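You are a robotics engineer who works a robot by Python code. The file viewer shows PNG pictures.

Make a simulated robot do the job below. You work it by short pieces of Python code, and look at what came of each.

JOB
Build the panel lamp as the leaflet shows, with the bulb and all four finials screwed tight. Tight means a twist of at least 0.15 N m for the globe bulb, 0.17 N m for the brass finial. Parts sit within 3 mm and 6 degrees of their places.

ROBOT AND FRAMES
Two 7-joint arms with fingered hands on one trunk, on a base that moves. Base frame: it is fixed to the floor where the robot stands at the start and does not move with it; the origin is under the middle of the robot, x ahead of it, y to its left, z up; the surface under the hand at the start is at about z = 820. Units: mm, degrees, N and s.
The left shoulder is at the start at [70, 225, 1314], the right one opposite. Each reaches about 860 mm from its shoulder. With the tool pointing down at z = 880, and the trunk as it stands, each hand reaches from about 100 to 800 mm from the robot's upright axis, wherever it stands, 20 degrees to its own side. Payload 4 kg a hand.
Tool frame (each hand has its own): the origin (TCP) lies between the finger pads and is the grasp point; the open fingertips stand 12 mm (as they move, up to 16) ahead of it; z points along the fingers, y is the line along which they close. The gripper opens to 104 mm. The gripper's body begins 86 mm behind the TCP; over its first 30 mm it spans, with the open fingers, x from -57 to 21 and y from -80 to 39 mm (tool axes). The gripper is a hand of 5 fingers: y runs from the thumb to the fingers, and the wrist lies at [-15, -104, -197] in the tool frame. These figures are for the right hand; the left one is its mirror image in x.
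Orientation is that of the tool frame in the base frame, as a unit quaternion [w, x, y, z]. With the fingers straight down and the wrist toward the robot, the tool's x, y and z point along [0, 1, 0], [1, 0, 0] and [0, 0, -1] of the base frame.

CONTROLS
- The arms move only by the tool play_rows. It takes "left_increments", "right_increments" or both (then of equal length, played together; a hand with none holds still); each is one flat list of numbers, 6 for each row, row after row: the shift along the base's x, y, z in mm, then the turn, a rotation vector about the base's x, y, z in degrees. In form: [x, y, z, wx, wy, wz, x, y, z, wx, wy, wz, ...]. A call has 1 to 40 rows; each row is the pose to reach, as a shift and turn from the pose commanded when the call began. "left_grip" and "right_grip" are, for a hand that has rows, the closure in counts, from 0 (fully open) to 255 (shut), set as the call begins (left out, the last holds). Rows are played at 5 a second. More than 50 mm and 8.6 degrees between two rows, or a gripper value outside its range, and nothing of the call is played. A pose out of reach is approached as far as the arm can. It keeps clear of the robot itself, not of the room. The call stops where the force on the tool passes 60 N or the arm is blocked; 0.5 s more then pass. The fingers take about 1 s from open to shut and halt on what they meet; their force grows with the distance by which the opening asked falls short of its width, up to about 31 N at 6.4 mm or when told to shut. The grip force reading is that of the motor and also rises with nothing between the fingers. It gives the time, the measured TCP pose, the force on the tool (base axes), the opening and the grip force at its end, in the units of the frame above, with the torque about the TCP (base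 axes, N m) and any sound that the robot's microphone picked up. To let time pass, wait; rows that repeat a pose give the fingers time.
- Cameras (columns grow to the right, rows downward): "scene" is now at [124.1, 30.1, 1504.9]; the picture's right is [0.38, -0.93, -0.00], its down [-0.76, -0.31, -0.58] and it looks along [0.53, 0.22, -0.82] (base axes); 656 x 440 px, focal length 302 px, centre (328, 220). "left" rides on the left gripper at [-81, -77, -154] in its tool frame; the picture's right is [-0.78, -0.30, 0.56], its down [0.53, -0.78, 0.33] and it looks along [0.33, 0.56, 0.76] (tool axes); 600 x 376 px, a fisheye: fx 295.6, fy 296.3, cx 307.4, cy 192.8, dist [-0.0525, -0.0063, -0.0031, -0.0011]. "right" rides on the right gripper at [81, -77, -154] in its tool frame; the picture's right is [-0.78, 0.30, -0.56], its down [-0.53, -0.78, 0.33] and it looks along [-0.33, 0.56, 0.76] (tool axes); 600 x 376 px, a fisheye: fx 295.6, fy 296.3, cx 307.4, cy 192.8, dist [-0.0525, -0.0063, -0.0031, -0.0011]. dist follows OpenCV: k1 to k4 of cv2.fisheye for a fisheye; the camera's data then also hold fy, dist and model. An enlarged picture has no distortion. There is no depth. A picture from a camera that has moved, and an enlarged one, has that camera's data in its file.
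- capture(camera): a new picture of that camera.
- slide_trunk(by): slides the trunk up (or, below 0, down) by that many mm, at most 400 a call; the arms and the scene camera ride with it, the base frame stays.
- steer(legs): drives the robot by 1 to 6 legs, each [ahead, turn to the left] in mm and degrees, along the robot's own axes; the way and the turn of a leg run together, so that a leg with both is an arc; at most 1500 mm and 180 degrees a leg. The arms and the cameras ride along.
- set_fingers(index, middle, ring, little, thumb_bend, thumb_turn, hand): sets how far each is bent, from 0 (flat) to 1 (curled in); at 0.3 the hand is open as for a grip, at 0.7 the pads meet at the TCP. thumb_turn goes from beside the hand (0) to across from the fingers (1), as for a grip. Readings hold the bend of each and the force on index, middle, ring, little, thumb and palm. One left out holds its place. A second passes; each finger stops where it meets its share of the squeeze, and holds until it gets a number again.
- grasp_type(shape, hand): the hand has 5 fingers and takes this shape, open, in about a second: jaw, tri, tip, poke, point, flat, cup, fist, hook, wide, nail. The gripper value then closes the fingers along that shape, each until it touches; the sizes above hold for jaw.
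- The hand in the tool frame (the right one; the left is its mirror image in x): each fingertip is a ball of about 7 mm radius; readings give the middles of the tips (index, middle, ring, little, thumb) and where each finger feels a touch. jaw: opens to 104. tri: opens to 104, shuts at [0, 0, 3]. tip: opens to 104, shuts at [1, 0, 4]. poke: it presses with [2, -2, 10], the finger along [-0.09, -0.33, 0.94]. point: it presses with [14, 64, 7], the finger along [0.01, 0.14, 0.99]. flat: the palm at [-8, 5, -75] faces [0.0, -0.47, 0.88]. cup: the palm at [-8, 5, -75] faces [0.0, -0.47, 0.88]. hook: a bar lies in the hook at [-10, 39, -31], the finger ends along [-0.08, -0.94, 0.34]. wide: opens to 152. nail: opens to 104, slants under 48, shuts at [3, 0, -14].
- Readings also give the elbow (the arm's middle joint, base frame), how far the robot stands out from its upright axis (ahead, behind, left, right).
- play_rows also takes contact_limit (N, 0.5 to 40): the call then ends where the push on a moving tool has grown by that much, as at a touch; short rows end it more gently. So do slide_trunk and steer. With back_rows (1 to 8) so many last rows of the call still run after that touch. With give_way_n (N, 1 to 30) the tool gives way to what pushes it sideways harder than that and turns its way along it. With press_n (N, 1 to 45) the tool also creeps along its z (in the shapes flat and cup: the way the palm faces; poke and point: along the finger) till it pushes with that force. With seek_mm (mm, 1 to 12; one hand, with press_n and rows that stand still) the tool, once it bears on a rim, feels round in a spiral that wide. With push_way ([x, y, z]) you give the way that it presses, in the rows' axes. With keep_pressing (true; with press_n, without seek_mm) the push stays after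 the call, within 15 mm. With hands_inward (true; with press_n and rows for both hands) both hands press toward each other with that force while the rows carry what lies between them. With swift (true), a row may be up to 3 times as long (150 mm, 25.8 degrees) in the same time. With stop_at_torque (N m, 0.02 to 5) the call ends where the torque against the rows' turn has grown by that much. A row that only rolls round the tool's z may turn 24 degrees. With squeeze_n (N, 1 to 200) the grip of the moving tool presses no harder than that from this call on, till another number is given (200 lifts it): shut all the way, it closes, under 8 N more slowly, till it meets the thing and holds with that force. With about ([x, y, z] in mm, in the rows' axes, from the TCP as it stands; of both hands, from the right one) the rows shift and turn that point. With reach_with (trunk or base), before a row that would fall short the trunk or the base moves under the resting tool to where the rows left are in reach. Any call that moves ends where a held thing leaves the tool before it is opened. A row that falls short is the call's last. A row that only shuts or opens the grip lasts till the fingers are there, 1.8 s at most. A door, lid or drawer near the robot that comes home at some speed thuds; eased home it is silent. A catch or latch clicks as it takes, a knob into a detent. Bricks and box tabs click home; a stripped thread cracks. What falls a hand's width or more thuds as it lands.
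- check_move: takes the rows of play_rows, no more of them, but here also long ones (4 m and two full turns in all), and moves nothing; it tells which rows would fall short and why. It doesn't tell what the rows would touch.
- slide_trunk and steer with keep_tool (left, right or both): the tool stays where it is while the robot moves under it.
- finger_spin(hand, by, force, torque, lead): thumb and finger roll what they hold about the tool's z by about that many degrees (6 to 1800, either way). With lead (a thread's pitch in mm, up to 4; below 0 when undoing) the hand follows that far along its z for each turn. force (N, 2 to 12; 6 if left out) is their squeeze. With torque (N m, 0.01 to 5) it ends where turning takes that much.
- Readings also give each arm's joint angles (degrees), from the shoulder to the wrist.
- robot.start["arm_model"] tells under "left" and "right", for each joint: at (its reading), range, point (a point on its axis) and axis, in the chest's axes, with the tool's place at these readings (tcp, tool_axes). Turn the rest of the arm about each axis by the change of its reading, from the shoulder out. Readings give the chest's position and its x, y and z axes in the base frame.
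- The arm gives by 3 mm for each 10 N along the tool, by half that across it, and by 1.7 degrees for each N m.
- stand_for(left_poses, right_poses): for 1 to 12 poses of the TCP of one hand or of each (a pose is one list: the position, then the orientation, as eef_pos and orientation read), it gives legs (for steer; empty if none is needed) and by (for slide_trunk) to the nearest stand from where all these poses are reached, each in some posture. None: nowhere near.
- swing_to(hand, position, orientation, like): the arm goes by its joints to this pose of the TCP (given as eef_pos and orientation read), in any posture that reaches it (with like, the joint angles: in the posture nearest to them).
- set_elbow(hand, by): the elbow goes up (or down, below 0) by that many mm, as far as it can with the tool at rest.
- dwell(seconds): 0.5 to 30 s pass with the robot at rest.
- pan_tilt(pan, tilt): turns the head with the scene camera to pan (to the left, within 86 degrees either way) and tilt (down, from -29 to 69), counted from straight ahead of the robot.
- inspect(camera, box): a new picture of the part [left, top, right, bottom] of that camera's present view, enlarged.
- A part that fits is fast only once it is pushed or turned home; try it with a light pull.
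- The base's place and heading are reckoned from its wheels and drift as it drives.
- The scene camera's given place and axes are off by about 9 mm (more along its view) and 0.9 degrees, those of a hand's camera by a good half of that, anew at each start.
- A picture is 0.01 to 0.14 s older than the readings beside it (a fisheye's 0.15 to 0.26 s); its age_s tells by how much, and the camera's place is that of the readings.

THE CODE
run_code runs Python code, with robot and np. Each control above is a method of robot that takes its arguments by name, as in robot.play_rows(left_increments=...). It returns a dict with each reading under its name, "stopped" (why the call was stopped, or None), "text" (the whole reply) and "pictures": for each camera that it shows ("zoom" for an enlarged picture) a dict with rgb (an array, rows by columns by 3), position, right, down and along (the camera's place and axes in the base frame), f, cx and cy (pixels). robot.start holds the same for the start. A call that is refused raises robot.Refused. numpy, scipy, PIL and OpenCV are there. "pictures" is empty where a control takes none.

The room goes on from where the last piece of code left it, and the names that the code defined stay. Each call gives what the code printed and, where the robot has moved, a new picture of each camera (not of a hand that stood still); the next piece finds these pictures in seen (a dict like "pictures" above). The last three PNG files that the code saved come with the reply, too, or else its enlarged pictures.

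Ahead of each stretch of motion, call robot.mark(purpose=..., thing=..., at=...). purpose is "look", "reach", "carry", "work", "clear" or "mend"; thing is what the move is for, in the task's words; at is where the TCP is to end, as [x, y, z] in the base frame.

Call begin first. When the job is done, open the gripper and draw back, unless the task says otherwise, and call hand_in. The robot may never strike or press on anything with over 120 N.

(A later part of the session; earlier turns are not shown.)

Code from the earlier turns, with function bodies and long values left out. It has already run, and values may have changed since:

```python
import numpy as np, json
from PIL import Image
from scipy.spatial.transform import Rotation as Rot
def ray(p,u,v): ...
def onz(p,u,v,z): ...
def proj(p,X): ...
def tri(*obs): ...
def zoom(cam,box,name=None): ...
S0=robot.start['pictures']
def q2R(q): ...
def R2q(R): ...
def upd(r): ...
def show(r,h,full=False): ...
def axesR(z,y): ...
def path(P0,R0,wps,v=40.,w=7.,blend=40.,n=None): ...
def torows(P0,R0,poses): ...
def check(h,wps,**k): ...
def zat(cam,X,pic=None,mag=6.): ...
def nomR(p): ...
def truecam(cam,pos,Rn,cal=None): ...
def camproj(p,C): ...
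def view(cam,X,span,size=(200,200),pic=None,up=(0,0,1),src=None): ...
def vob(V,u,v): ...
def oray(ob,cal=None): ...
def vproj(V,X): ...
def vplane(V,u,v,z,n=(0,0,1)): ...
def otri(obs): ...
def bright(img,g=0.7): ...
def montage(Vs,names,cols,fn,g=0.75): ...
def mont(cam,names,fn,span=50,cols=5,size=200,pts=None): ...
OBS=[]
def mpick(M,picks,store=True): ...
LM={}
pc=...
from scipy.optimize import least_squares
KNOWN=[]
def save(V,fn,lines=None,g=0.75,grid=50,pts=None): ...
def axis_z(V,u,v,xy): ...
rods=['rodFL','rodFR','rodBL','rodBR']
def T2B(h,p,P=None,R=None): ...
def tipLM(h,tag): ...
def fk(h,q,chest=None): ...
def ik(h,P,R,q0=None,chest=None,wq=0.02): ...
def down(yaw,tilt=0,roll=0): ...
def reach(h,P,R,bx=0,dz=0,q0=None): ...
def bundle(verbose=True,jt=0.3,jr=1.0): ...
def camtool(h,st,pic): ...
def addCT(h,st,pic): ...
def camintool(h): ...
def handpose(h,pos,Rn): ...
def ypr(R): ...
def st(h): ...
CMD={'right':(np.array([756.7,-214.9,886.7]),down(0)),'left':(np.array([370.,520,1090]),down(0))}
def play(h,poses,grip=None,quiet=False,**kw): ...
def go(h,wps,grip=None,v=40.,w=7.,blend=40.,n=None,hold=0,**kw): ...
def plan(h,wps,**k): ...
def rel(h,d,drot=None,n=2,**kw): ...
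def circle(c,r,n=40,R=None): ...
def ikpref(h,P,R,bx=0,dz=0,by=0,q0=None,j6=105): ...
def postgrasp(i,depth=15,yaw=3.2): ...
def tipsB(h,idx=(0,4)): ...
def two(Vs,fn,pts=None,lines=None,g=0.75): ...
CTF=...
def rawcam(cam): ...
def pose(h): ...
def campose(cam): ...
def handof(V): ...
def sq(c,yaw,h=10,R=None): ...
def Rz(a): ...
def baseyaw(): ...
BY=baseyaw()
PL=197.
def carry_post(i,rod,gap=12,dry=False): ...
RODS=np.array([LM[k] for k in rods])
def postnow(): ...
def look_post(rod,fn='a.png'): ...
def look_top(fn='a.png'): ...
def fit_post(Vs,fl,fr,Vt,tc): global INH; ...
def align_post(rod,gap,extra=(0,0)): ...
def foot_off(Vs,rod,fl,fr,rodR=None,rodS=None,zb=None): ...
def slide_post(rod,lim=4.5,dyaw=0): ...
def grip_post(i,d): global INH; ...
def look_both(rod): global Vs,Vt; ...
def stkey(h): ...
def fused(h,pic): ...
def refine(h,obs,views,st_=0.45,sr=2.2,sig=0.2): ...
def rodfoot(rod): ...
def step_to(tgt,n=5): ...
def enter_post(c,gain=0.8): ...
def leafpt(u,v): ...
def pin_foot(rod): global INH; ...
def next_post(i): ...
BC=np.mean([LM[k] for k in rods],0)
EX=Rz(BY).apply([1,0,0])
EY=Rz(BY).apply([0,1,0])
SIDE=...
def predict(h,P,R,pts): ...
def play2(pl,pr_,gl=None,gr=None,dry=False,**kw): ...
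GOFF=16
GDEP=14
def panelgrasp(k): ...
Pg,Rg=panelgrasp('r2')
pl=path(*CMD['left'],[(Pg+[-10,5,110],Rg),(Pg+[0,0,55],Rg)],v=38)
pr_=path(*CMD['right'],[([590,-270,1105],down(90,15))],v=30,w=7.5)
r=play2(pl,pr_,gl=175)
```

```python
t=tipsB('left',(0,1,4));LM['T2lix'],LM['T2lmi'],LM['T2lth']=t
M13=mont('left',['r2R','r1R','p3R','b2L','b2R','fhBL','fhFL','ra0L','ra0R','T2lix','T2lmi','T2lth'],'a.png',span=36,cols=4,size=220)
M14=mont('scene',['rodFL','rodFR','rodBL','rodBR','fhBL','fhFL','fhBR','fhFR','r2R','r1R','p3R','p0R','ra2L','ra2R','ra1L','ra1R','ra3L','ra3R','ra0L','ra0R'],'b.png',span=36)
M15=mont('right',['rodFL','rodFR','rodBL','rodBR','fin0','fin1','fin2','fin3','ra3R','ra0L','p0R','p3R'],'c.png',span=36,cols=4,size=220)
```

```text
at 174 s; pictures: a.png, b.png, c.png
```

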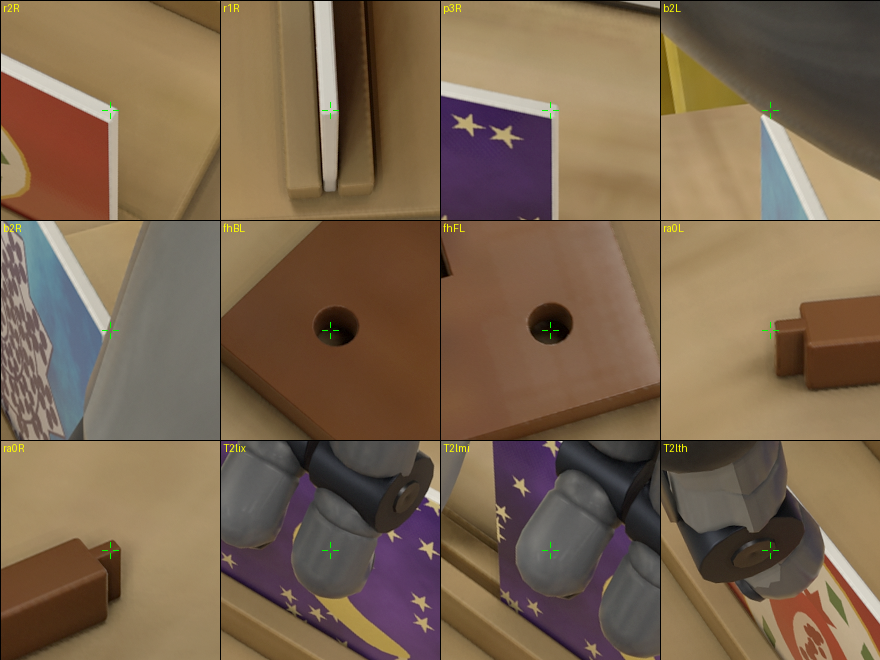

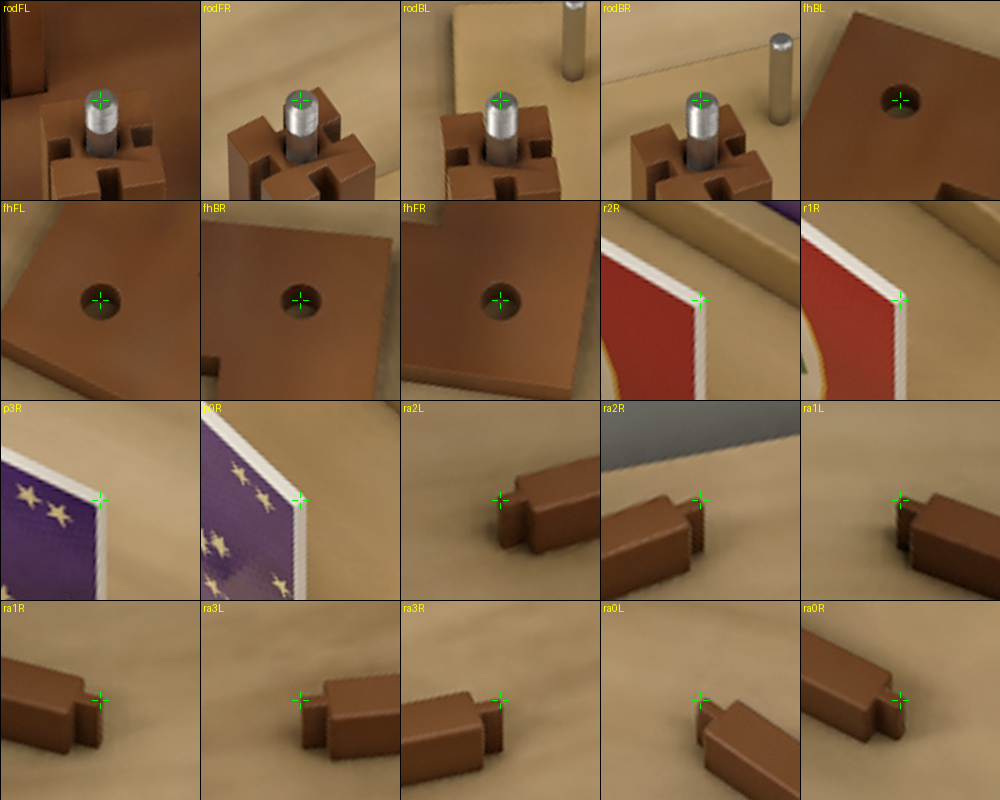

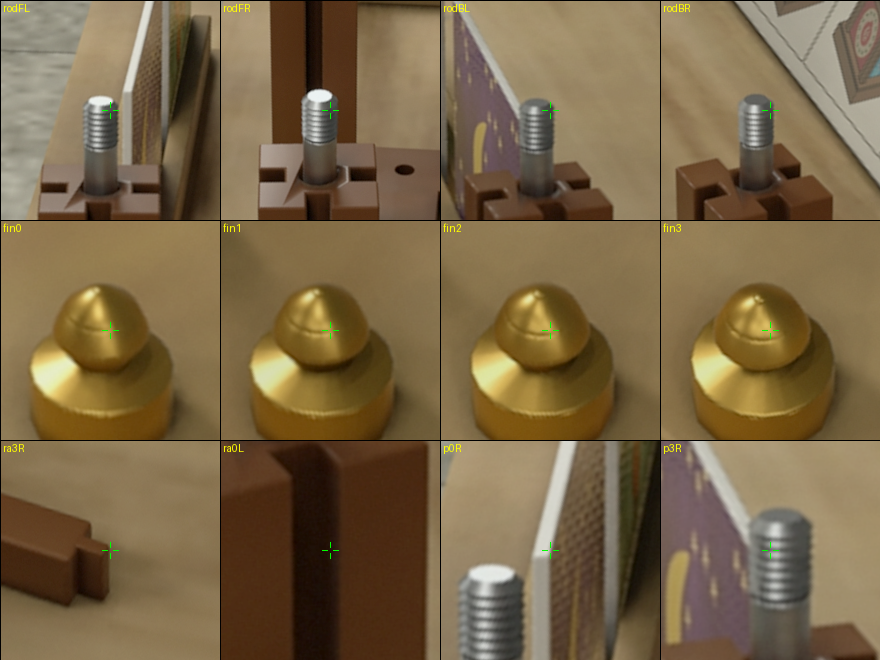

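```python
mpick(M13,dict(r2R=(114,116),r1R=(329,113),p3R=(555,111),b2L=(765,116),fhBL=(336,326),fhFL=(550,323),ra0L=(776,324),ra0R=(116,545),T2lix=(333,557),T2lmi=(558,557),T2lth=(777,553)))
for k in('T2lix','T2lmi','T2lth'):
    for a in range(3): KNOWN.append((k,a,LM[k][a],0.8))
mpick(M14,dict(rodFL=(101,97),rodFR=(301,97),rodBL=(502,99),rodBR=(702,99),fhBL=(900,102),fhFL=(100,302),fhBR=(301,302),fhFR=(501,301),r2R=(700,302),r1R=(900,300),p3R=(101,502),p0R=(300,503),ra2L=(500,505),ra2R=(702,500),ra1L=(900,501),ra1R=(101,703),ra3L=(302,706),ra3R=(501,703),ra0L=(700,703),ra0R=(902,703)))
o=mpick(M15,dict(rodFL=(100,101),rodFR=(320,95),rodBL=(536,103),rodBR=(755,100),fin0=(101,327),fin1=(321,326),fin2=(541,326),fin3=(762,326),ra3R=(107,544),p0R=(541,556)))
for k in o:
    o[k]['sig']=0.8 if k.startswith('fin') else 0.3
OBS[:]=[ob for ob in OBS if not(ob['cam']=='left' and abs(ob['pos'][1]-50.2)<1)]
bundle(('rod','fh','fin','ra','r1','r2','b1','b2'),jt=0.6,jr=1.5)
```

```text
scene mrad/mm [ -5.1 -15.2  -9.2  -8.4   5.1 -10.2] sd [1.2 1.3 1.1 1.1 0.8 0.7]
left mrad/mm [-3.  -0.8 10.3 -1.3 -0.8 -2.9] sd [2.1 2.  1.4 0.7 0.7 0.9]
right mrad/mm [ 3.  -5.5  4.1 -8.3 -4.6  0.1] sd [1.2 1.1 1.1 0.5 0.5 0.6]
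rms 0.22 cost 62.5 [('p0R', 'scene', 0.7), ('T0rmi', 'right', 0.6), ('ra3L', 'scene', 0.5), ('fhFL', 'right', 0.5), ('c2fl', 'right', 0.5), ('r1R', 'scene', 0.4), ('T0lmi', 'left', 0.4), ('d2fl', 'right', 0.4)]
  jit left [ 291.2  440.7 1244.1] [-0.  -0.4  0.1 -0.8 -0.1 -0.3]
  jit left [ 462.5  341.9 1114.2] [ 0.   0.4 -0.   1.3  0.4  0. ]
  jit right [ 375.7 -103.8 1230. ] [-0.4  1.2 -1.2 -1.1  0.   1.1]
  jit right [ 433.8   52.4 1127.3] [ 0.2 -0.3  1.7  0.  -0.5  0.5]
  jit right [ 508.3 -385.8 1232.9] [ 0.5 -0.1 -0.9  1.4  0.7 -0.6]
  jit right [ 679.3 -136.9 1097.5] [ 0.9 -0.1  2.4  0.4  0.4 -0.7]
  jit right [ 689.9 -131.7 1184.4] [-0.2  0.5 -0.5  0.6  1.4  0.4]
  jit scene [ 123.8   30.  1503.9] [ 0.  -0.1  0.   0.1  0.   0.1]
  jit scene [ 123.9   30.1 1631. ] [-0.5  0.2 -0.3  0.  -0.7 -0.1]
  jit scene [ 123.9   30.2 1505.6] [ 0.3 -0.   0.6  0.   0.8  0.1]
  jit scene [ 124.    30.3 1505.6] [-0.  -0.  -0.2 -0.1  0.   0.3]
b1L [446.6 647.2 916.7] [0.7 0.9 0.8]
b1R [453.6 531.7 916.7] [0.7 0.7 0.8]
b2L [521.  651.3 916.7] [0.8 1.  0.8]
b2R [527.9 535.4 916.7] [0.8 0.7 0.8]
fhBL [564.6 240.  827.5] [0.5 0.4 0.8]
fhBR [571.9 110.2 827.6] [0.5 0.4 0.8]
fhFL [434.8 232.7 827.6] [0.5 0.5 0.8]
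fhFR [442.1 102.9 827.6] [0.4 0.4 0.8]
fin0 [696.3  -0.1 846.7] [0.6 0.5 0.8]
fin1 [701.8 -57.4 846.7] [0.6 0.5 0.8]
fin2 [ 711.6 -112.2  846.7] [0.7 0.6 0.8]
fin3 [ 684.5 -169.2  846.7] [0.7 0.6 0.8]
r1L [455.1 498.  916.7] [0.7 0.7 0.8]
r1R [461.7 381.7 916.7] [0.5 0.5 0.8]
r2L [530.2 502.1 916.7] [0.7 0.7 0.8]
r2R [537.  386.1 916.7] [0.6 0.5 0.8]
ra0L [678.7 218.3 831.4] [0.6 0.4 0.8]
ra0R [634.4 110.5 831.4] [0.5 0.4 0.8]
ra1L [923.6  81.6 831.4] [0.8 0.5 0.8]
ra1R [876.3 -25.1 831.4] [0.8 0.5 0.8]
ra2L [934.5 -47.  831.4] [0.9 0.6 0.8]
ra2R [ 966.2 -159.8  831.4] [0.9 0.6 0.8]
ra3L [ 868.2 -142.7  831.4] [0.7 0.5 0.8]
ra3R [ 857.9 -259.5  831.3] [0.8 0.6 0.8]
rodBL [ 563.6   44.5 1059.8] [0.4 0.4 0.6]
rodBR [ 584.8  -83.8 1059.8] [0.4 0.4 0.6]
rodFL [ 435.2   23.3 1059.8] [0.4 0.5 0.6]
rodFR [ 456.4 -105.1 1059.9] [0.4 0.4 0.6]
at 174 s; pictures: none, as the robot has not moved
```

```python
BY=baseyaw();RODS=np.array([LM[k] for k in rods]);BC=RODS.mean(0);EX=Rz(BY).apply([1,0,0]);EY=Rz(BY).apply([0,1,0]);ZPK=847.2;ZPT=ZPK+PL
SIDE={'F':('rodFL','rodFR'),'B':('rodBL','rodBR'),'L':('rodBL','rodFL'),'R':('rodBR','rodFR')}
print(BY,BC)
Pg,Rg=panelgrasp('r2')
r=go('left',[(Pg,Rg)],v=22)
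def rect(a,b,h): return np.array([a,b,b-[0,0,h],a-[0,0,h],a])
Vs=[view('left',Pg,120,(600,600),up=(1,0,0)),view('scene',Pg-[0,0,30],170,(600,600))]
two(Vs,'a.png',pts=tipsB('left',(0,1,4)),lines=[rect(LM['r2L'],LM['r2R'],91)])
```

```text
9.374660681631283 [ 510.   -30.3 1059.9]
t 175.6 stopped: None
  eef_pos [536.3, 428.0, 905.8] | contact_force [-0.1, -0.3, 0.4] | wrist_torque [0.01, 0.0, 0.0] | opening 30.8 | grasp_force 0.0 | finger forces [0.0, 0.0, 0.0, 0.1, 0.1, 0.0] | joint angles [7.6, 28.1, 1.2, 73.8, 32.1, -47.1, -7.5]
   ["left joints allow a turn about the tool's z of: [70.0, -130.0]"]
  pose left [535.1 428.  906.3] yaw,tilt,roll [3.07, -0.08, 0.24] tips [[-9.1, 23.3, 3.4], [9.7, 22.9, 4.4], [-0.3, -24.8, 3.7]]
at 176 s; pictures: scene, left, a.png
```

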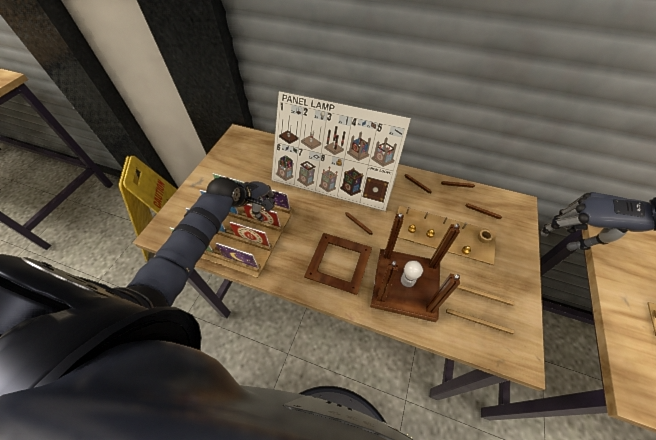

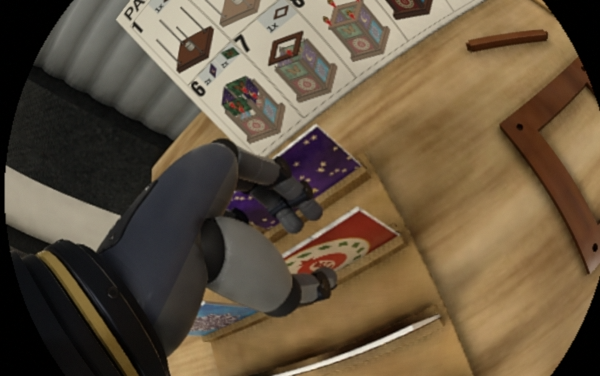

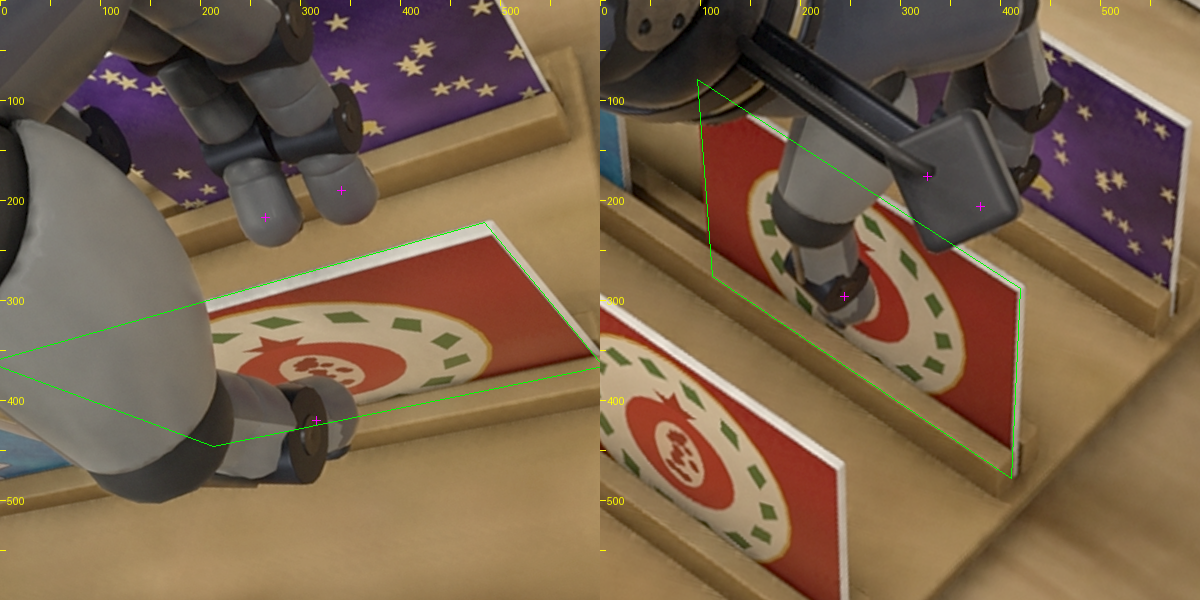

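```python
r=rel('left',[0,0,0],n=2,grip=255,squeeze_n=12);print(r.get('left_touch'))
Vs=[view('left',Pg+[0,-15,-20],120,(600,600),up=(1,0,0)),view('scene',Pg-[0,0,30],170,(600,600))]
two(Vs,'a.png',pts=tipsB('left',(0,1,4)),lines=[rect(LM['r2L'],LM['r2R'],91)])
```

```text
t 177.3 stopped: None
  eef_pos [534.0, 428.2, 905.3] | contact_force [0.4, 0.2, -0.1] | wrist_torque [0.0, 0.02, 0.03] | opening 0.0 | grasp_force 12.0 | finger forces [6.8, 4.5, 0.1, 0.0, 11.1, 0.0] | joint angles [7.6, 28.2, 1.2, 73.7, 32.2, -47.0, -7.5]
   ["left joints allow a turn about the tool's z of: [70.0, -130.0]"]
  pose left [534.5 428.6 904.9] yaw,tilt,roll [3.24, -0.08, 0.23] tips [[-10.1, 6.2, 4.8], [8.1, 5.8, 2.9], [0.2, -7.2, 2.6]]
[[-8.7, 1.2, 5.0], [8.2, 1.1, 3.8], None, None, [-0.6, -1.7, 3.3]]
at 177 s; pictures: scene, left, a.png
```

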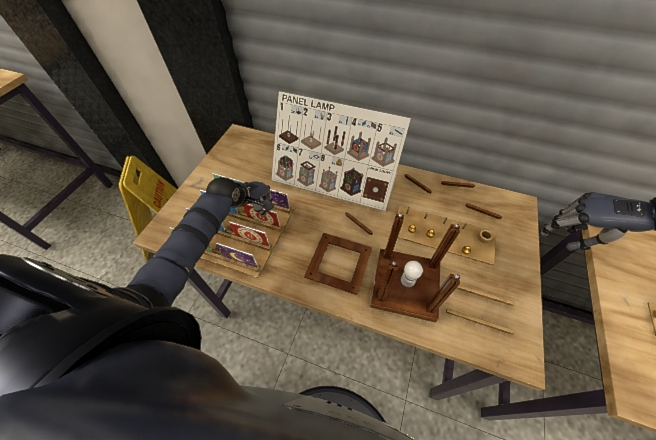

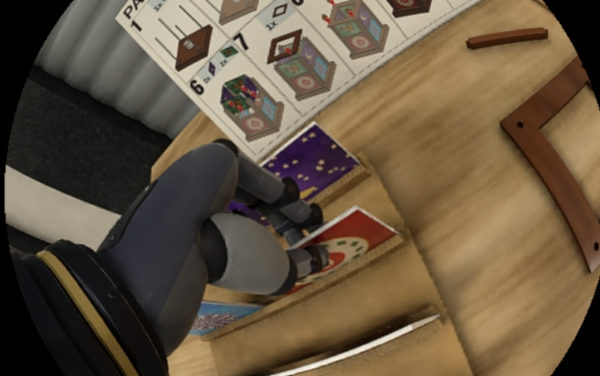

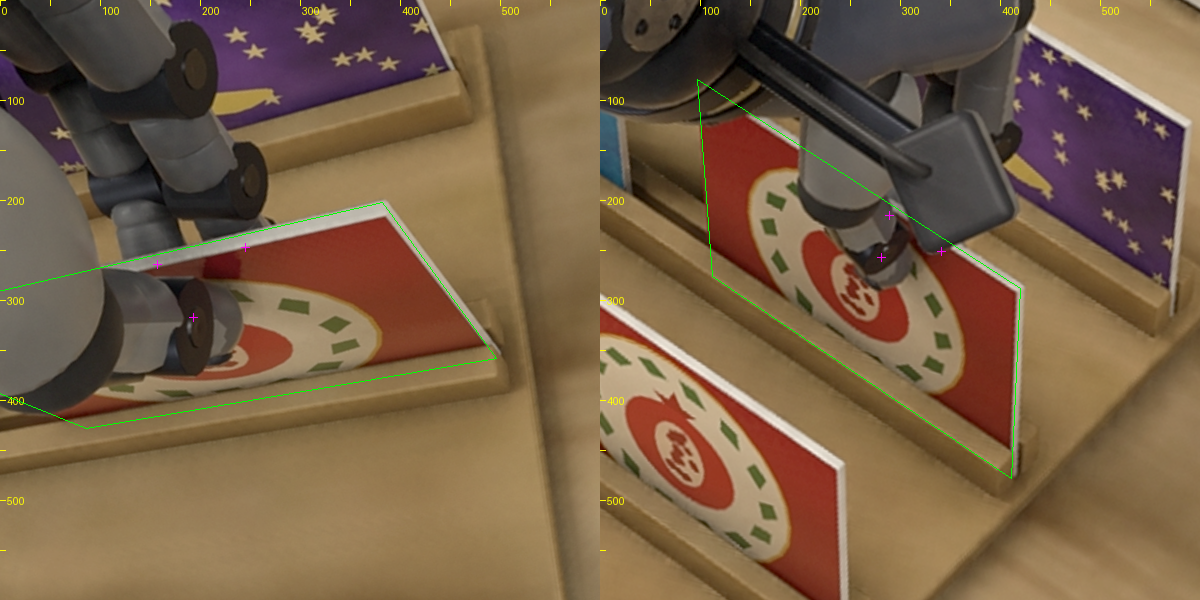

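```python
PH=90.;PW=116.4
Pp,Rp=pose('left');a,b=LM['r2L'],LM['r2R'];d=a-b
PINH=(Rp.inv().apply((a+b)/2-[0,0,PH]-Pp),Rp.inv()*Rz(np.degrees(np.arctan2(-d[0],d[1]))))
def postline(c,yaw):
    q=[(10,2),(10,10),(2,10),(2,5.7),(-2,5.7),(-2,10),(-10,10),(-10,2),(-5.7,2),(-5.7,-2),(-10,-2),(-10,-10),(-2,-10),(-2,-5.7),(2,-5.7),(2,-10),(10,-10),(10,-2),(5.7,-2),(5.7,2),(10,2)]
    return np.array(c)+Rz(yaw).apply([(x,y,0) for x,y in q])
PT={k:(np.r_[LM[k][:2],ZPT],BY) for k in rods}
def look_posts(cam,fn,keys=rods,span=32,size=400):
    pic=campose(cam);Vs=[view(cam,PT[k][0]+[0,0,3],span,(size,size),pic) for k in keys]
    two(Vs,fn,lines=[postline(*PT[k]) for k in keys],g=0.55,pts=[LM[k] for k in keys]);return Vs
VpS=look_posts('scene','a.png');VpR=look_posts('right','b.png')
```

```text
at 177 s; pictures: a.png, b.png
```

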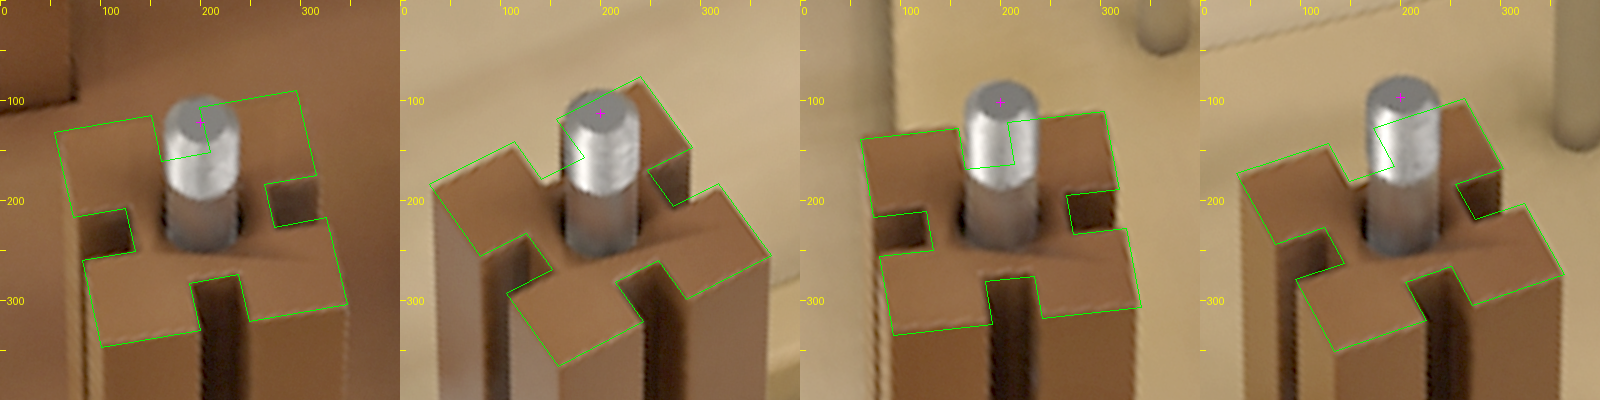

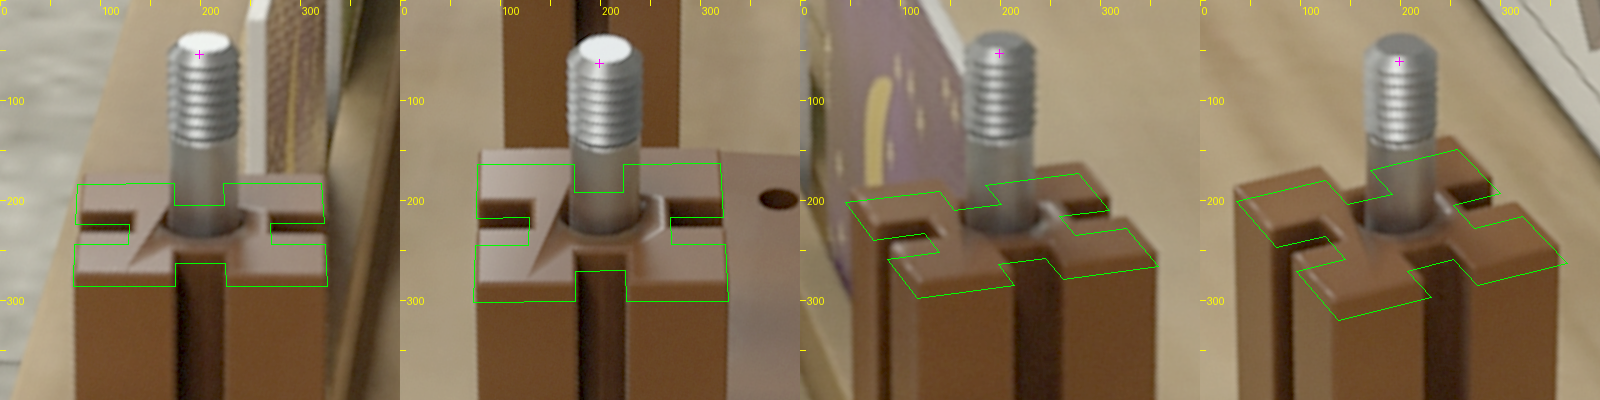

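```python
SD={'F':(('rodFR','rodFL'),0),'B':(('rodBR','rodBL'),0),'L':(('rodFL','rodBL'),-90),'R':(('rodFR','rodBR'),-90)}
def slotpose(s_,gap=0):
    (a,b),dy=SD[s_];return np.r_[(LM[a][:2]+LM[b][:2])/2,ZPT+gap],Rz(BY+dy)
PART=dict(h='left',W=PW,H=PH,T=3.0)
def partnow():
    P,R=pose(PART['h']);return P+R.apply(PINH[0]),R*PINH[1]
def part_target(s_,gap,rot=True):
    h=PART['h'];P,R=pose(h);b,Rb=partnow();tb,tR=slotpose(s_,gap)
    if PART.get('flip'): tR=tR*Rz(180)
    dR=tR*Rb.inv()
    if rot=='yaw': dR=Rz(dR.as_euler('ZYX',degrees=True)[0])
    elif not rot: dR=Rot.identity()
    Pn=tb+dR.apply(P-b);Pc,Rc=CMD[h];return Pc+(Pn-P),dR*Rc
def corners(b,Rb):
    W,H,T=PART['W']/2,PART['H'],PART['T']/2
    return {(e,f,t):b+Rb.apply([T*(1 if f=='b' else -1),W*(1 if e else -1),H*t]) for e in(0,1) for f in 'fb' for t in (0,1)}
def partlines(b,Rb):
    c=corners(b,Rb);L=[]
    for f in 'fb': L.append((np.array([c[0,f,1],c[0,f,0],c[1,f,0],c[1,f,1],c[0,f,1]]),(255,0,255) if f=='f' else (0,200,255)))
    return L
def report(s_):
    b,Rb=partnow();tb,tR=slotpose(s_);c=corners(b,Rb)
    e=[tR.inv().apply((c[k,'f',0]+c[k,'b',0])/2-tb) for k in(0,1)]
    print('  ends (across, along, height):',e[0],e[1],'yaw,pitch,roll',(tR.inv()*Rb).as_euler('ZYX',degrees=True));return e
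def look_part(s_,cams=('left','scene','right'),span=34,size=400,tops=True):
    global PV
    b,Rb=partnow();tb,tR=slotpose(s_);c=corners(b,Rb);PV={};rows=[];report(s_)
    lines=[postline(*PT[k]) for k in rods]+partlines(b,Rb);pics={cam:campose(cam) for cam in cams}
    for e in (0,1):
        rod=SD[s_][0][e];aim=LM[rod]*0.5+0.5*(c[e,'f',0]+c[e,'b',0])/2;aim[2]=min(aim[2],ZPT+9)
        row=[]
        for cam in cams:
            V=view(cam,aim,span,(size,size),pics[cam]);V['rod']=rod;PV[cam[0]+str(e)]=V;row.append(V)
        two(row,'tmp2_.png',lines=lines,pts=[LM[rod]],g=0.65);rows.append(np.array(Image.open('tmp2_.png')))
    import os;os.remove('tmp2_.png');Image.fromarray(np.vstack(rows)).save('a.png')
    if tops:
        row=[]
        for cam in cams:
            V=view(cam,c[0,'f',1],24,(300,300),pics[cam]);PV[cam[0]+'t']=V;row.append(V)
        two(row,'b.png',lines=lines,g=0.65)
def carry_panel(s_,gap=14,dry=False):
    Pc,Rc=CMD['left'];Pt,Rt=part_target(s_,gap);zt=Pt[2]-gap+30
    y0=ypr(Rc)[0];y1=ypr(Rt)[0];m=np.array([Pt[0]*0.6+Pc[0]*0.4,215,zt-5])
    wp=[(Pc+[0,0,45],Rc),(np.r_[Pc[:2]*0.85+m[:2]*0.15,Pc[2]+125],Rz((y1-y0)*0.05)*Rc),(m,Rz((y1-y0)*0.6)*Rc),(np.r_[Pt[:2],zt],Rt),(Pt,Rt)]
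    ps=path(Pc,Rc,wp,v=38,w=7.5,blend=18);Pm,Rm=pose('left');ok=True
    for P,R in ps[:-2]:
        b=P+(Pm-Pc)+R.apply(PINH[0]);Rb=R*PINH[1]
        for k in rods:
            q=Rb.inv().apply(LM[k]-b);dd=np.hypot(q[0],max(0,abs(q[1])-PW/2))
            if dd<25 and q[2]>-6: print('LOW',k,q);ok=False
    c=robot.check_move(left_increments=torows(Pc,Rc,ps))['text'];print(len(ps),c.split('\n')[0])
    if dry or not ok or 'every row is in reach' not in c: return None
    robot.mark(purpose='carry',thing=PART['name'],at=(Pt-[0,0,gap+PART['drop']]).tolist())
    return play('left',ps)
PART.update(name='red panel',drop=192)
r=carry_panel('F')
if r: look_part('F')
```

```text
19 every row is in reach
t 181.7 stopped: None
  eef_pos [448.4, -56.6, 1137.8] | contact_force [0.1, 0.2, -0.3] | wrist_torque [0.0, -0.02, -0.01] | opening 0.0 | grasp_force 12.0 | finger forces [6.6, 5.1, 0.1, 0.0, 11.7, 0.1] | joint angles [33.9, -2.1, -58.5, 108.5, -6.8, -113.3, 63.8]
   ["left joints allow a turn about the tool's z of: [260.0, 0.0]"]
  pose left [ 448.3  -55.7 1137.6] yaw,tilt,roll [9.29, -0.08, -0.25] tips [[-10.2, 5.4, 3.8], [8.9, 6.5, 4.3], [0.2, -7.2, 2.6]]
  ends (across, along, height): [  0.  -58.3  15.6] [-0.  58.1 14.6] yaw,pitch,roll [ 0.   0.  -0.5]
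at 182 s; pictures: scene, left, a.png, b.png
```

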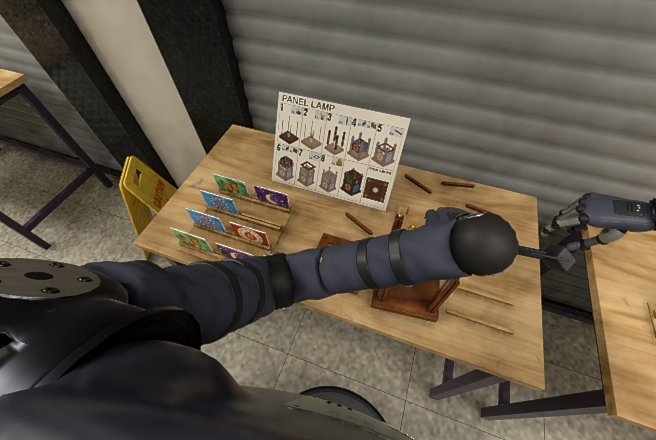

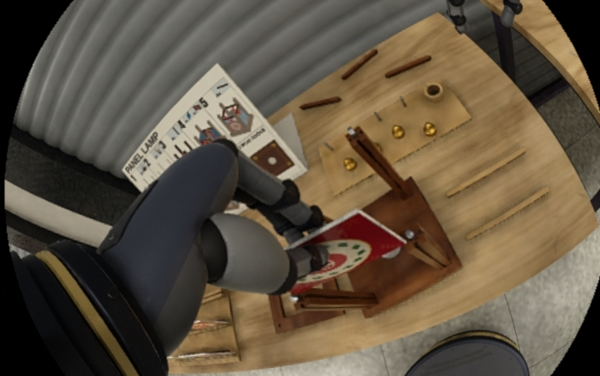

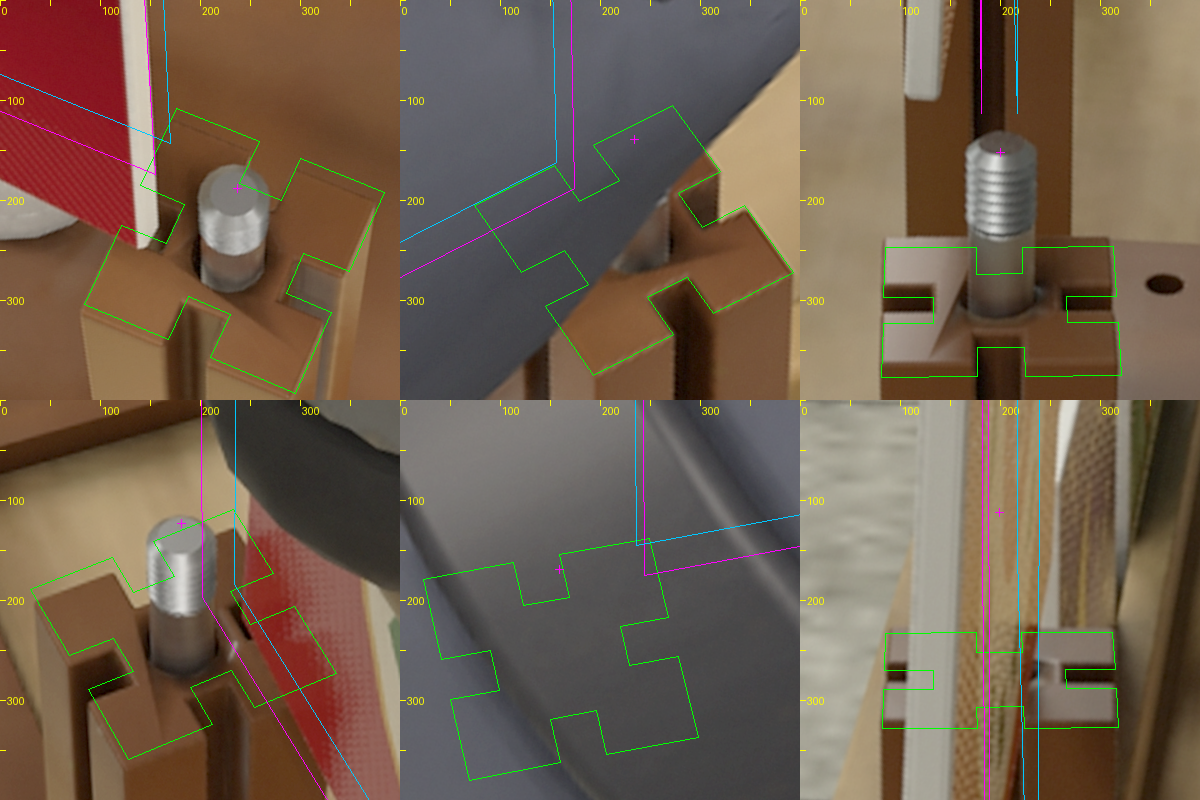

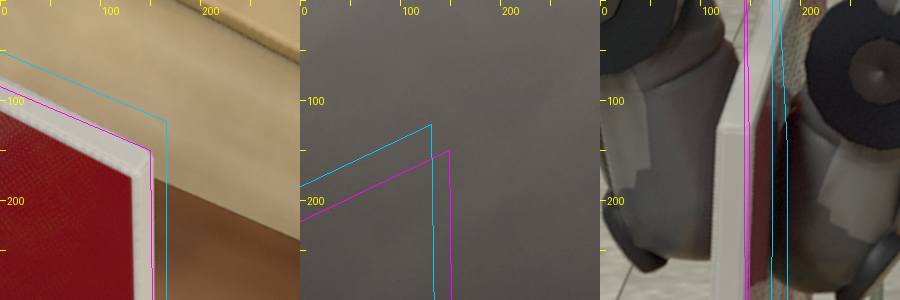

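```python
b,Rb=partnow();c=corners(b,Rb)
V1=view('left',c[1,'f',0]+[-5,-6,0],28,(600,600));V2=view('right',c[1,'f',0]+[-3,0,10],45,(600,600))
two([V1,V2],'a.png',g=0.8)
```

```text
at 182 s; pictures: a.png
```

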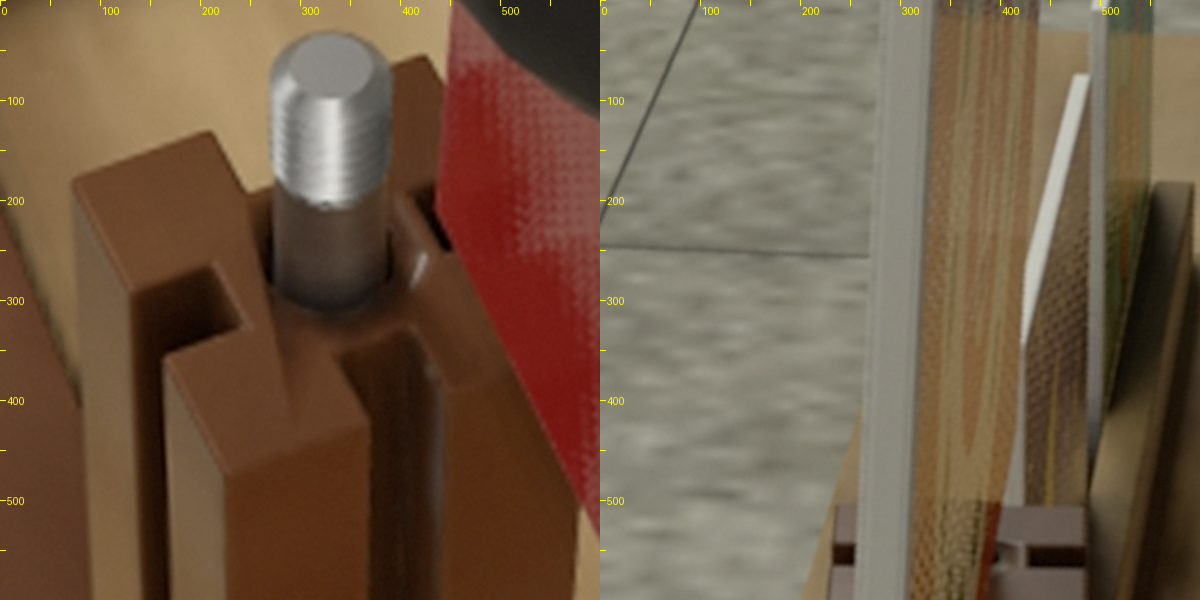

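```python
def fit_part(rodp,picks,edges=(),prior=(3.,4.),side=None):
    """rodp {view:(u,v)} rod tips; picks [(view,u,v,corner)], edges [(view,u,v,cornerA,cornerB)]"""
    global PINH
    b0,R0=partnow();P_,R_=pose(PART['h'])
    for h in ('left','right'):
        ob=[(PV[k],u,v,LM[PV[k]['rod']]) for k,(u,v) in rodp.items() if PV[k]['cam']==h]
        if ob: refine(h,ob,list(PV.values()),st_=0.7,sig=0.12)
    sh=[np.array(uv)-vproj(PV[k],LM[PV[k]['rod']])[0] for k,uv in rodp.items() if PV[k]['cam']=='scene']
    if sh:
        ks=[k for k in rodp if PV[k]['cam']=='scene'];V=PV[ks[0]];m=np.mean(sh,0);o,Rt=truecam('scene',V['pos'],V['Rn']);A=Rt@V['Rv'];D=np.linalg.norm(LM[V['rod']]-o)
        dp=-(A[:,0]*m[0]+A[:,1]*m[1])*D/V['f'];print('scene shift',dp)
        for V in PV.values():
            if V['cam']=='scene': V['pos']=V['pos']-dp
    b0,R0=partnow();cen=np.array([0,0,PART['H']*0.8])
    def po(x):
        R=Rot.from_rotvec(np.radians(x[3:]))*R0;return b0+R0.apply(cen)+x[:3]-R.apply(cen),R
    def f(x,pr=True):
        c=corners(*po(x));e=[]
        for k,u,v,key in picks:
            o,d=oray(vob(PV[k],u,v));w=c[key]-o;e.append((w-d*(w@d))/0.2)
        for k,u,v,ka,kb in edges:
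            o,d=oray(vob(PV[k],u,v));n=np.cross(d,c[kb]-c[ka]);e.append([(c[ka]-o)@n/np.linalg.norm(n)/0.2])
        if not pr: return [round(float(np.linalg.norm(q)*0.2),2) for q in e]
        return np.r_[np.concatenate(e),x[:3]/prior[0],x[3:]/prior[1]]
    s=least_squares(f,np.zeros(6),loss='soft_l1');b,Rb=po(s.x);print('moved',s.x,'res',f(s.x,False))
    P,R=pose(PART['h']);PINH=(R.inv().apply(b-P),R.inv()*Rb)
    if side: return report(side)
PART['T']=2.9
PV['v1']=V1;V1['rod']='rodFL';PV['v2']=V2
e=fit_part({'l0':(234,191),'v1':(331,63),'r0':(201,143)},
 [('l0',137,249,(0,'f',0)),('v1',436,208,(1,'f',0)),('r0',105,99,(0,'f',0)),('r0',139,100,(0,'b',0)),('rt',118,129,(0,'f',1)),('rt',150,131,(0,'b',1)),('lt',132,177,(0,'f',1))],
 [('v2',437,20,(1,'b',0),(1,'b',1)),('v2',400,505,(1,'b',0),(1,'b',1)),('v1',598,535,(0,'f',0),(1,'f',0)),('l0',2,181,(0,'f',0),(1,'f',0))],side='F')
```

```text
refine left [-0.  -0.4  1.5  1.6  0.3 -0.6] cost 3.3
refine right [ 0.  -0.3 -0.5 -0.9 -0.6  0.3] cost 0.4
moved [ 1.1 -0.2 -1.3 -1.3  2.1 -4.6] res [0.09, 0.16, 0.1, 0.21, 0.22, 0.19, 0.08, 0.0, 0.84, 0.14, 0.02]
  ends (across, along, height): [ -6.6 -59.9  16.8] [ 2.6 56.1 13.9] yaw,pitch,roll [-4.6  2.3 -1.4]
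at 182 s; pictures: none, as the robot has not moved
```

```python
def step_to(tgt,h='right',n=5,**kw):
    P,R=CMD[h];Pt,Rt=tgt;ps=[]
    for k in range(1,n+1):
        a=min(1,k/(n-2));b=[0.15,0.4,0.65,0.87,1][k-1] if n==5 else k/n
        ps.append((np.r_[P[:2]+(Pt[:2]-P[:2])*a,P[2]+(Pt[2]-P[2])*b],Rot.from_rotvec((Rt*R.inv()).as_rotvec()*a)*R))
    c=robot.check_move(**{h+'_increments':torows(P,R,ps)})['text']
    if 'every row is in reach' not in c: print(c);return None
    return play(h,ps,**kw)
r=step_to(part_target('F',7),'left')
if r: look_part('F',cams=('left','right'),size=500)
```

```text
t 183.2 stopped: None
  eef_pos [448.6, -56.6, 1129.9] | contact_force [0.2, 0.2, -0.4] | wrist_torque [-0.01, 0.06, -0.04] | opening 0.0 | grasp_force 12.2 | finger forces [6.6, 5.0, 0.0, 0.0, 11.7, 0.0] | joint angles [34.6, -2.7, -62.2, 106.2, -10.1, -115.0, 69.1]
   ["left joints allow a turn about the tool's z of: [260.0, 0.0]"]
  pose left [ 448.4  -56.1 1129.6] yaw,tilt,roll [13.92, 2.43, 1.06] tips [[-10.2, 5.4, 3.8], [8.9, 6.5, 4.3], [0.2, -7.2, 2.6]]
  ends (across, along, height): [  0.5 -58.4   6.2] [ 0.3 58.   6.2] yaw,pitch,roll [ 0.1 -0.1 -0. ]
at 183 s; pictures: scene, left, a.png, b.png
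```

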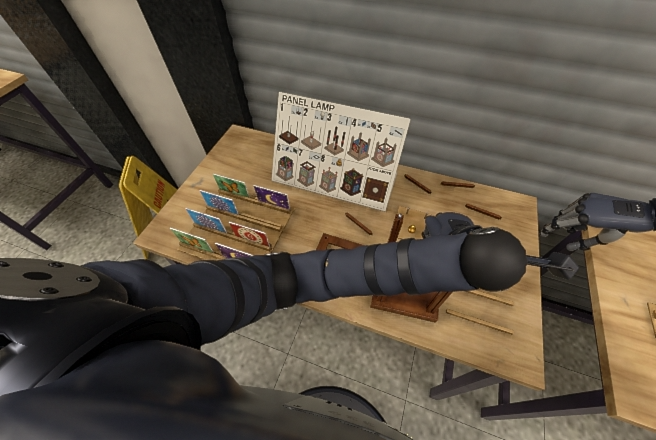

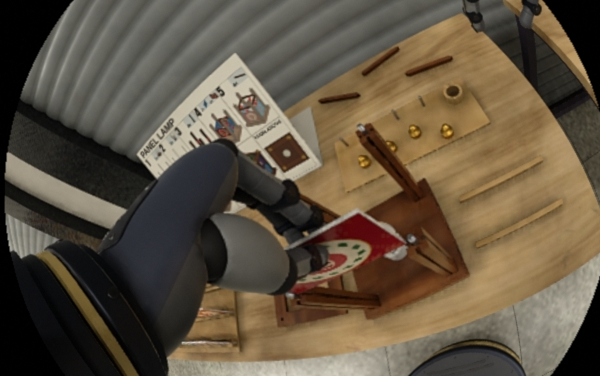

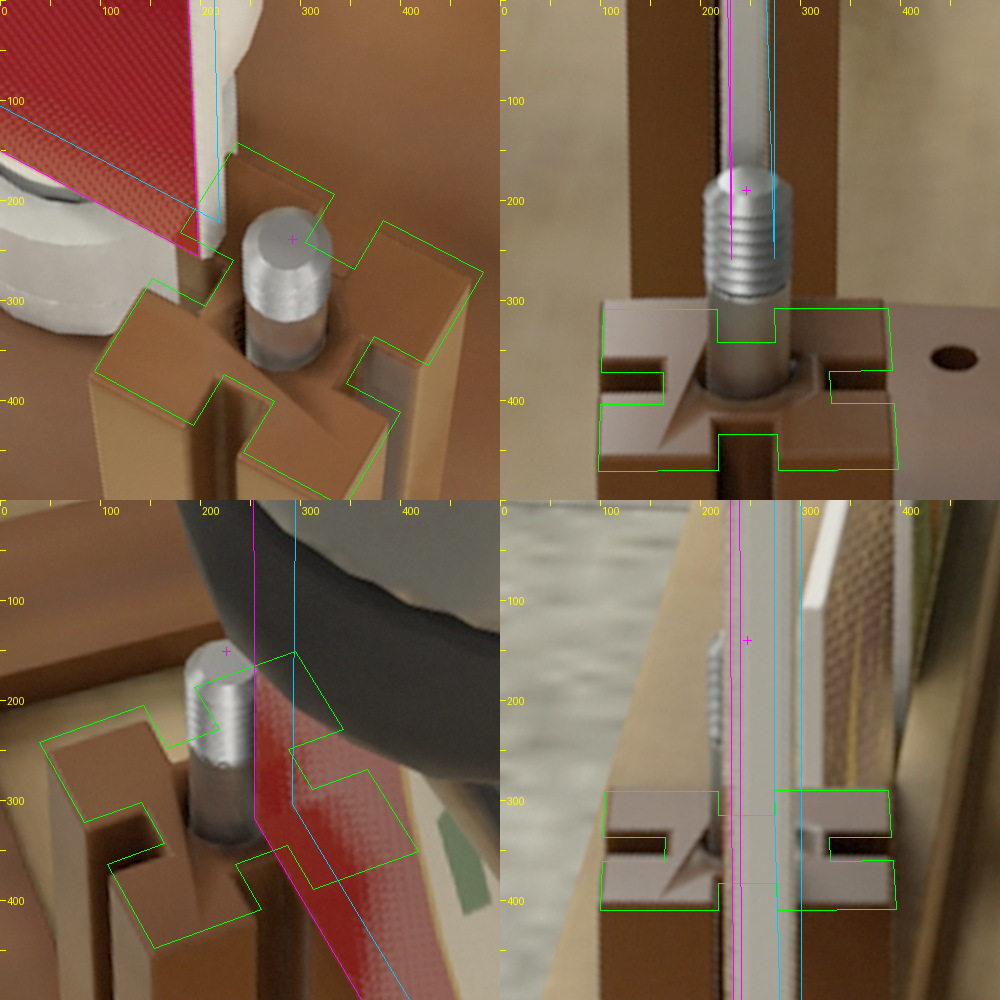

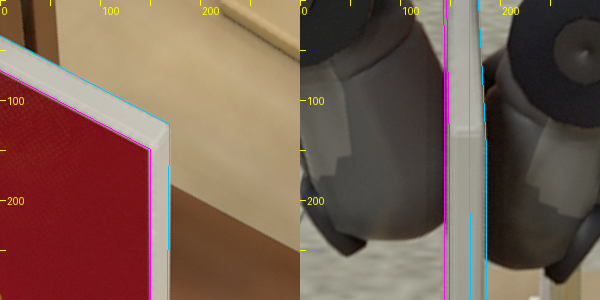

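```python
e=fit_part({'l0':(286,243),'l1':(220,160),'r0':(244,182)},[('l0',200,258,(0,'f',0)),('l1',256,320,(1,'f',0)),('lt',150,150,(0,'f',1))],
 [('r0',221,10,(0,'f',0),(0,'f',1)),('r0',222,160,(0,'f',0),(0,'f',1)),('r0',266,160,(0,'b',0),(0,'b',1)),('r1',223,280,(1,'f',0),(1,'f',1))],prior=(0.7,0.7),side='F')
def enter_part(s_,e,gain=0.8,depth=10,lim=2.5):
    h=PART['h'];P,R=CMD[h];tb,tR=slotpose(s_)
    m=(e[0]+e[1])/2;d=tR.apply([-m[0],-m[1],0])*gain;dy=np.degrees((e[1][0]-e[0][0])/(e[1][1]-e[0][1]))*gain
    g=min(e[0][2],e[1][2]);zs=[z for z in np.arange(1.2,g+2.5,1.3)];zs+=list(np.linspace(zs[-1],g+depth,4)[1:])
    print('corr',d,round(dy,2))
    ps=[(P+d*min(1,(k+1)/2)+[0,0,-z],Rz(dy*min(1,(k+1)/2))*R) for k,z in enumerate(zs)]
    return play(h,ps,contact_limit=lim)
r=enter_part('F',e)
look_part('F',cams=('left','right'),size=500)
```

```text
refine left [ 0.3 -0.4  0.9  1.1  0.  -0.9] cost 1.4
refine right [ 0.2 -0.2 -0.3 -0.6 -0.5 -0.1] cost 0.3
moved [-0.4 -0.4  0.8 -0.1  0.  -0.1] res [0.26, 0.26, 0.06, 0.1, 0.08, 0.0, 0.26]
  ends (across, along, height): [  0.1 -59.1   7.9] [ 0.2 57.3  7.8] yaw,pitch,roll [-0.  -0.1 -0.1]
corr [-0.2  0.7  0. ] 0.04
t 185.8 stopped: None
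  eef_pos [447.7, -57.4, 1111.4] | contact_force [0.4, -0.1, -0.3] | wrist_torque [0.01, 0.03, 0.0] | opening 0.0 | grasp_force 11.4 | finger forces [6.6, 5.1, 0.0, 0.1, 11.8, 0.0] | joint angles [34.9, -0.9, -64.5, 105.0, -8.3, -112.8, 72.3]
   ["left joints allow a turn about the tool's z of: [260.0, 0.0]"]
  pose left [ 448.   -56.7 1111.4] yaw,tilt,roll [13.94, 2.42, 1.04] tips [[-10.2, 5.4, 3.8], [8.9, 6.5, 4.3], [0.2, -7.2, 2.6]]
  ends (across, along, height): [ -0.7 -59.4 -11.1] [ -0.7  57.  -11.4] yaw,pitch,roll [ 0.  -0.1 -0.2]
at 186 s; pictures: scene, left, a.png, b.png
```

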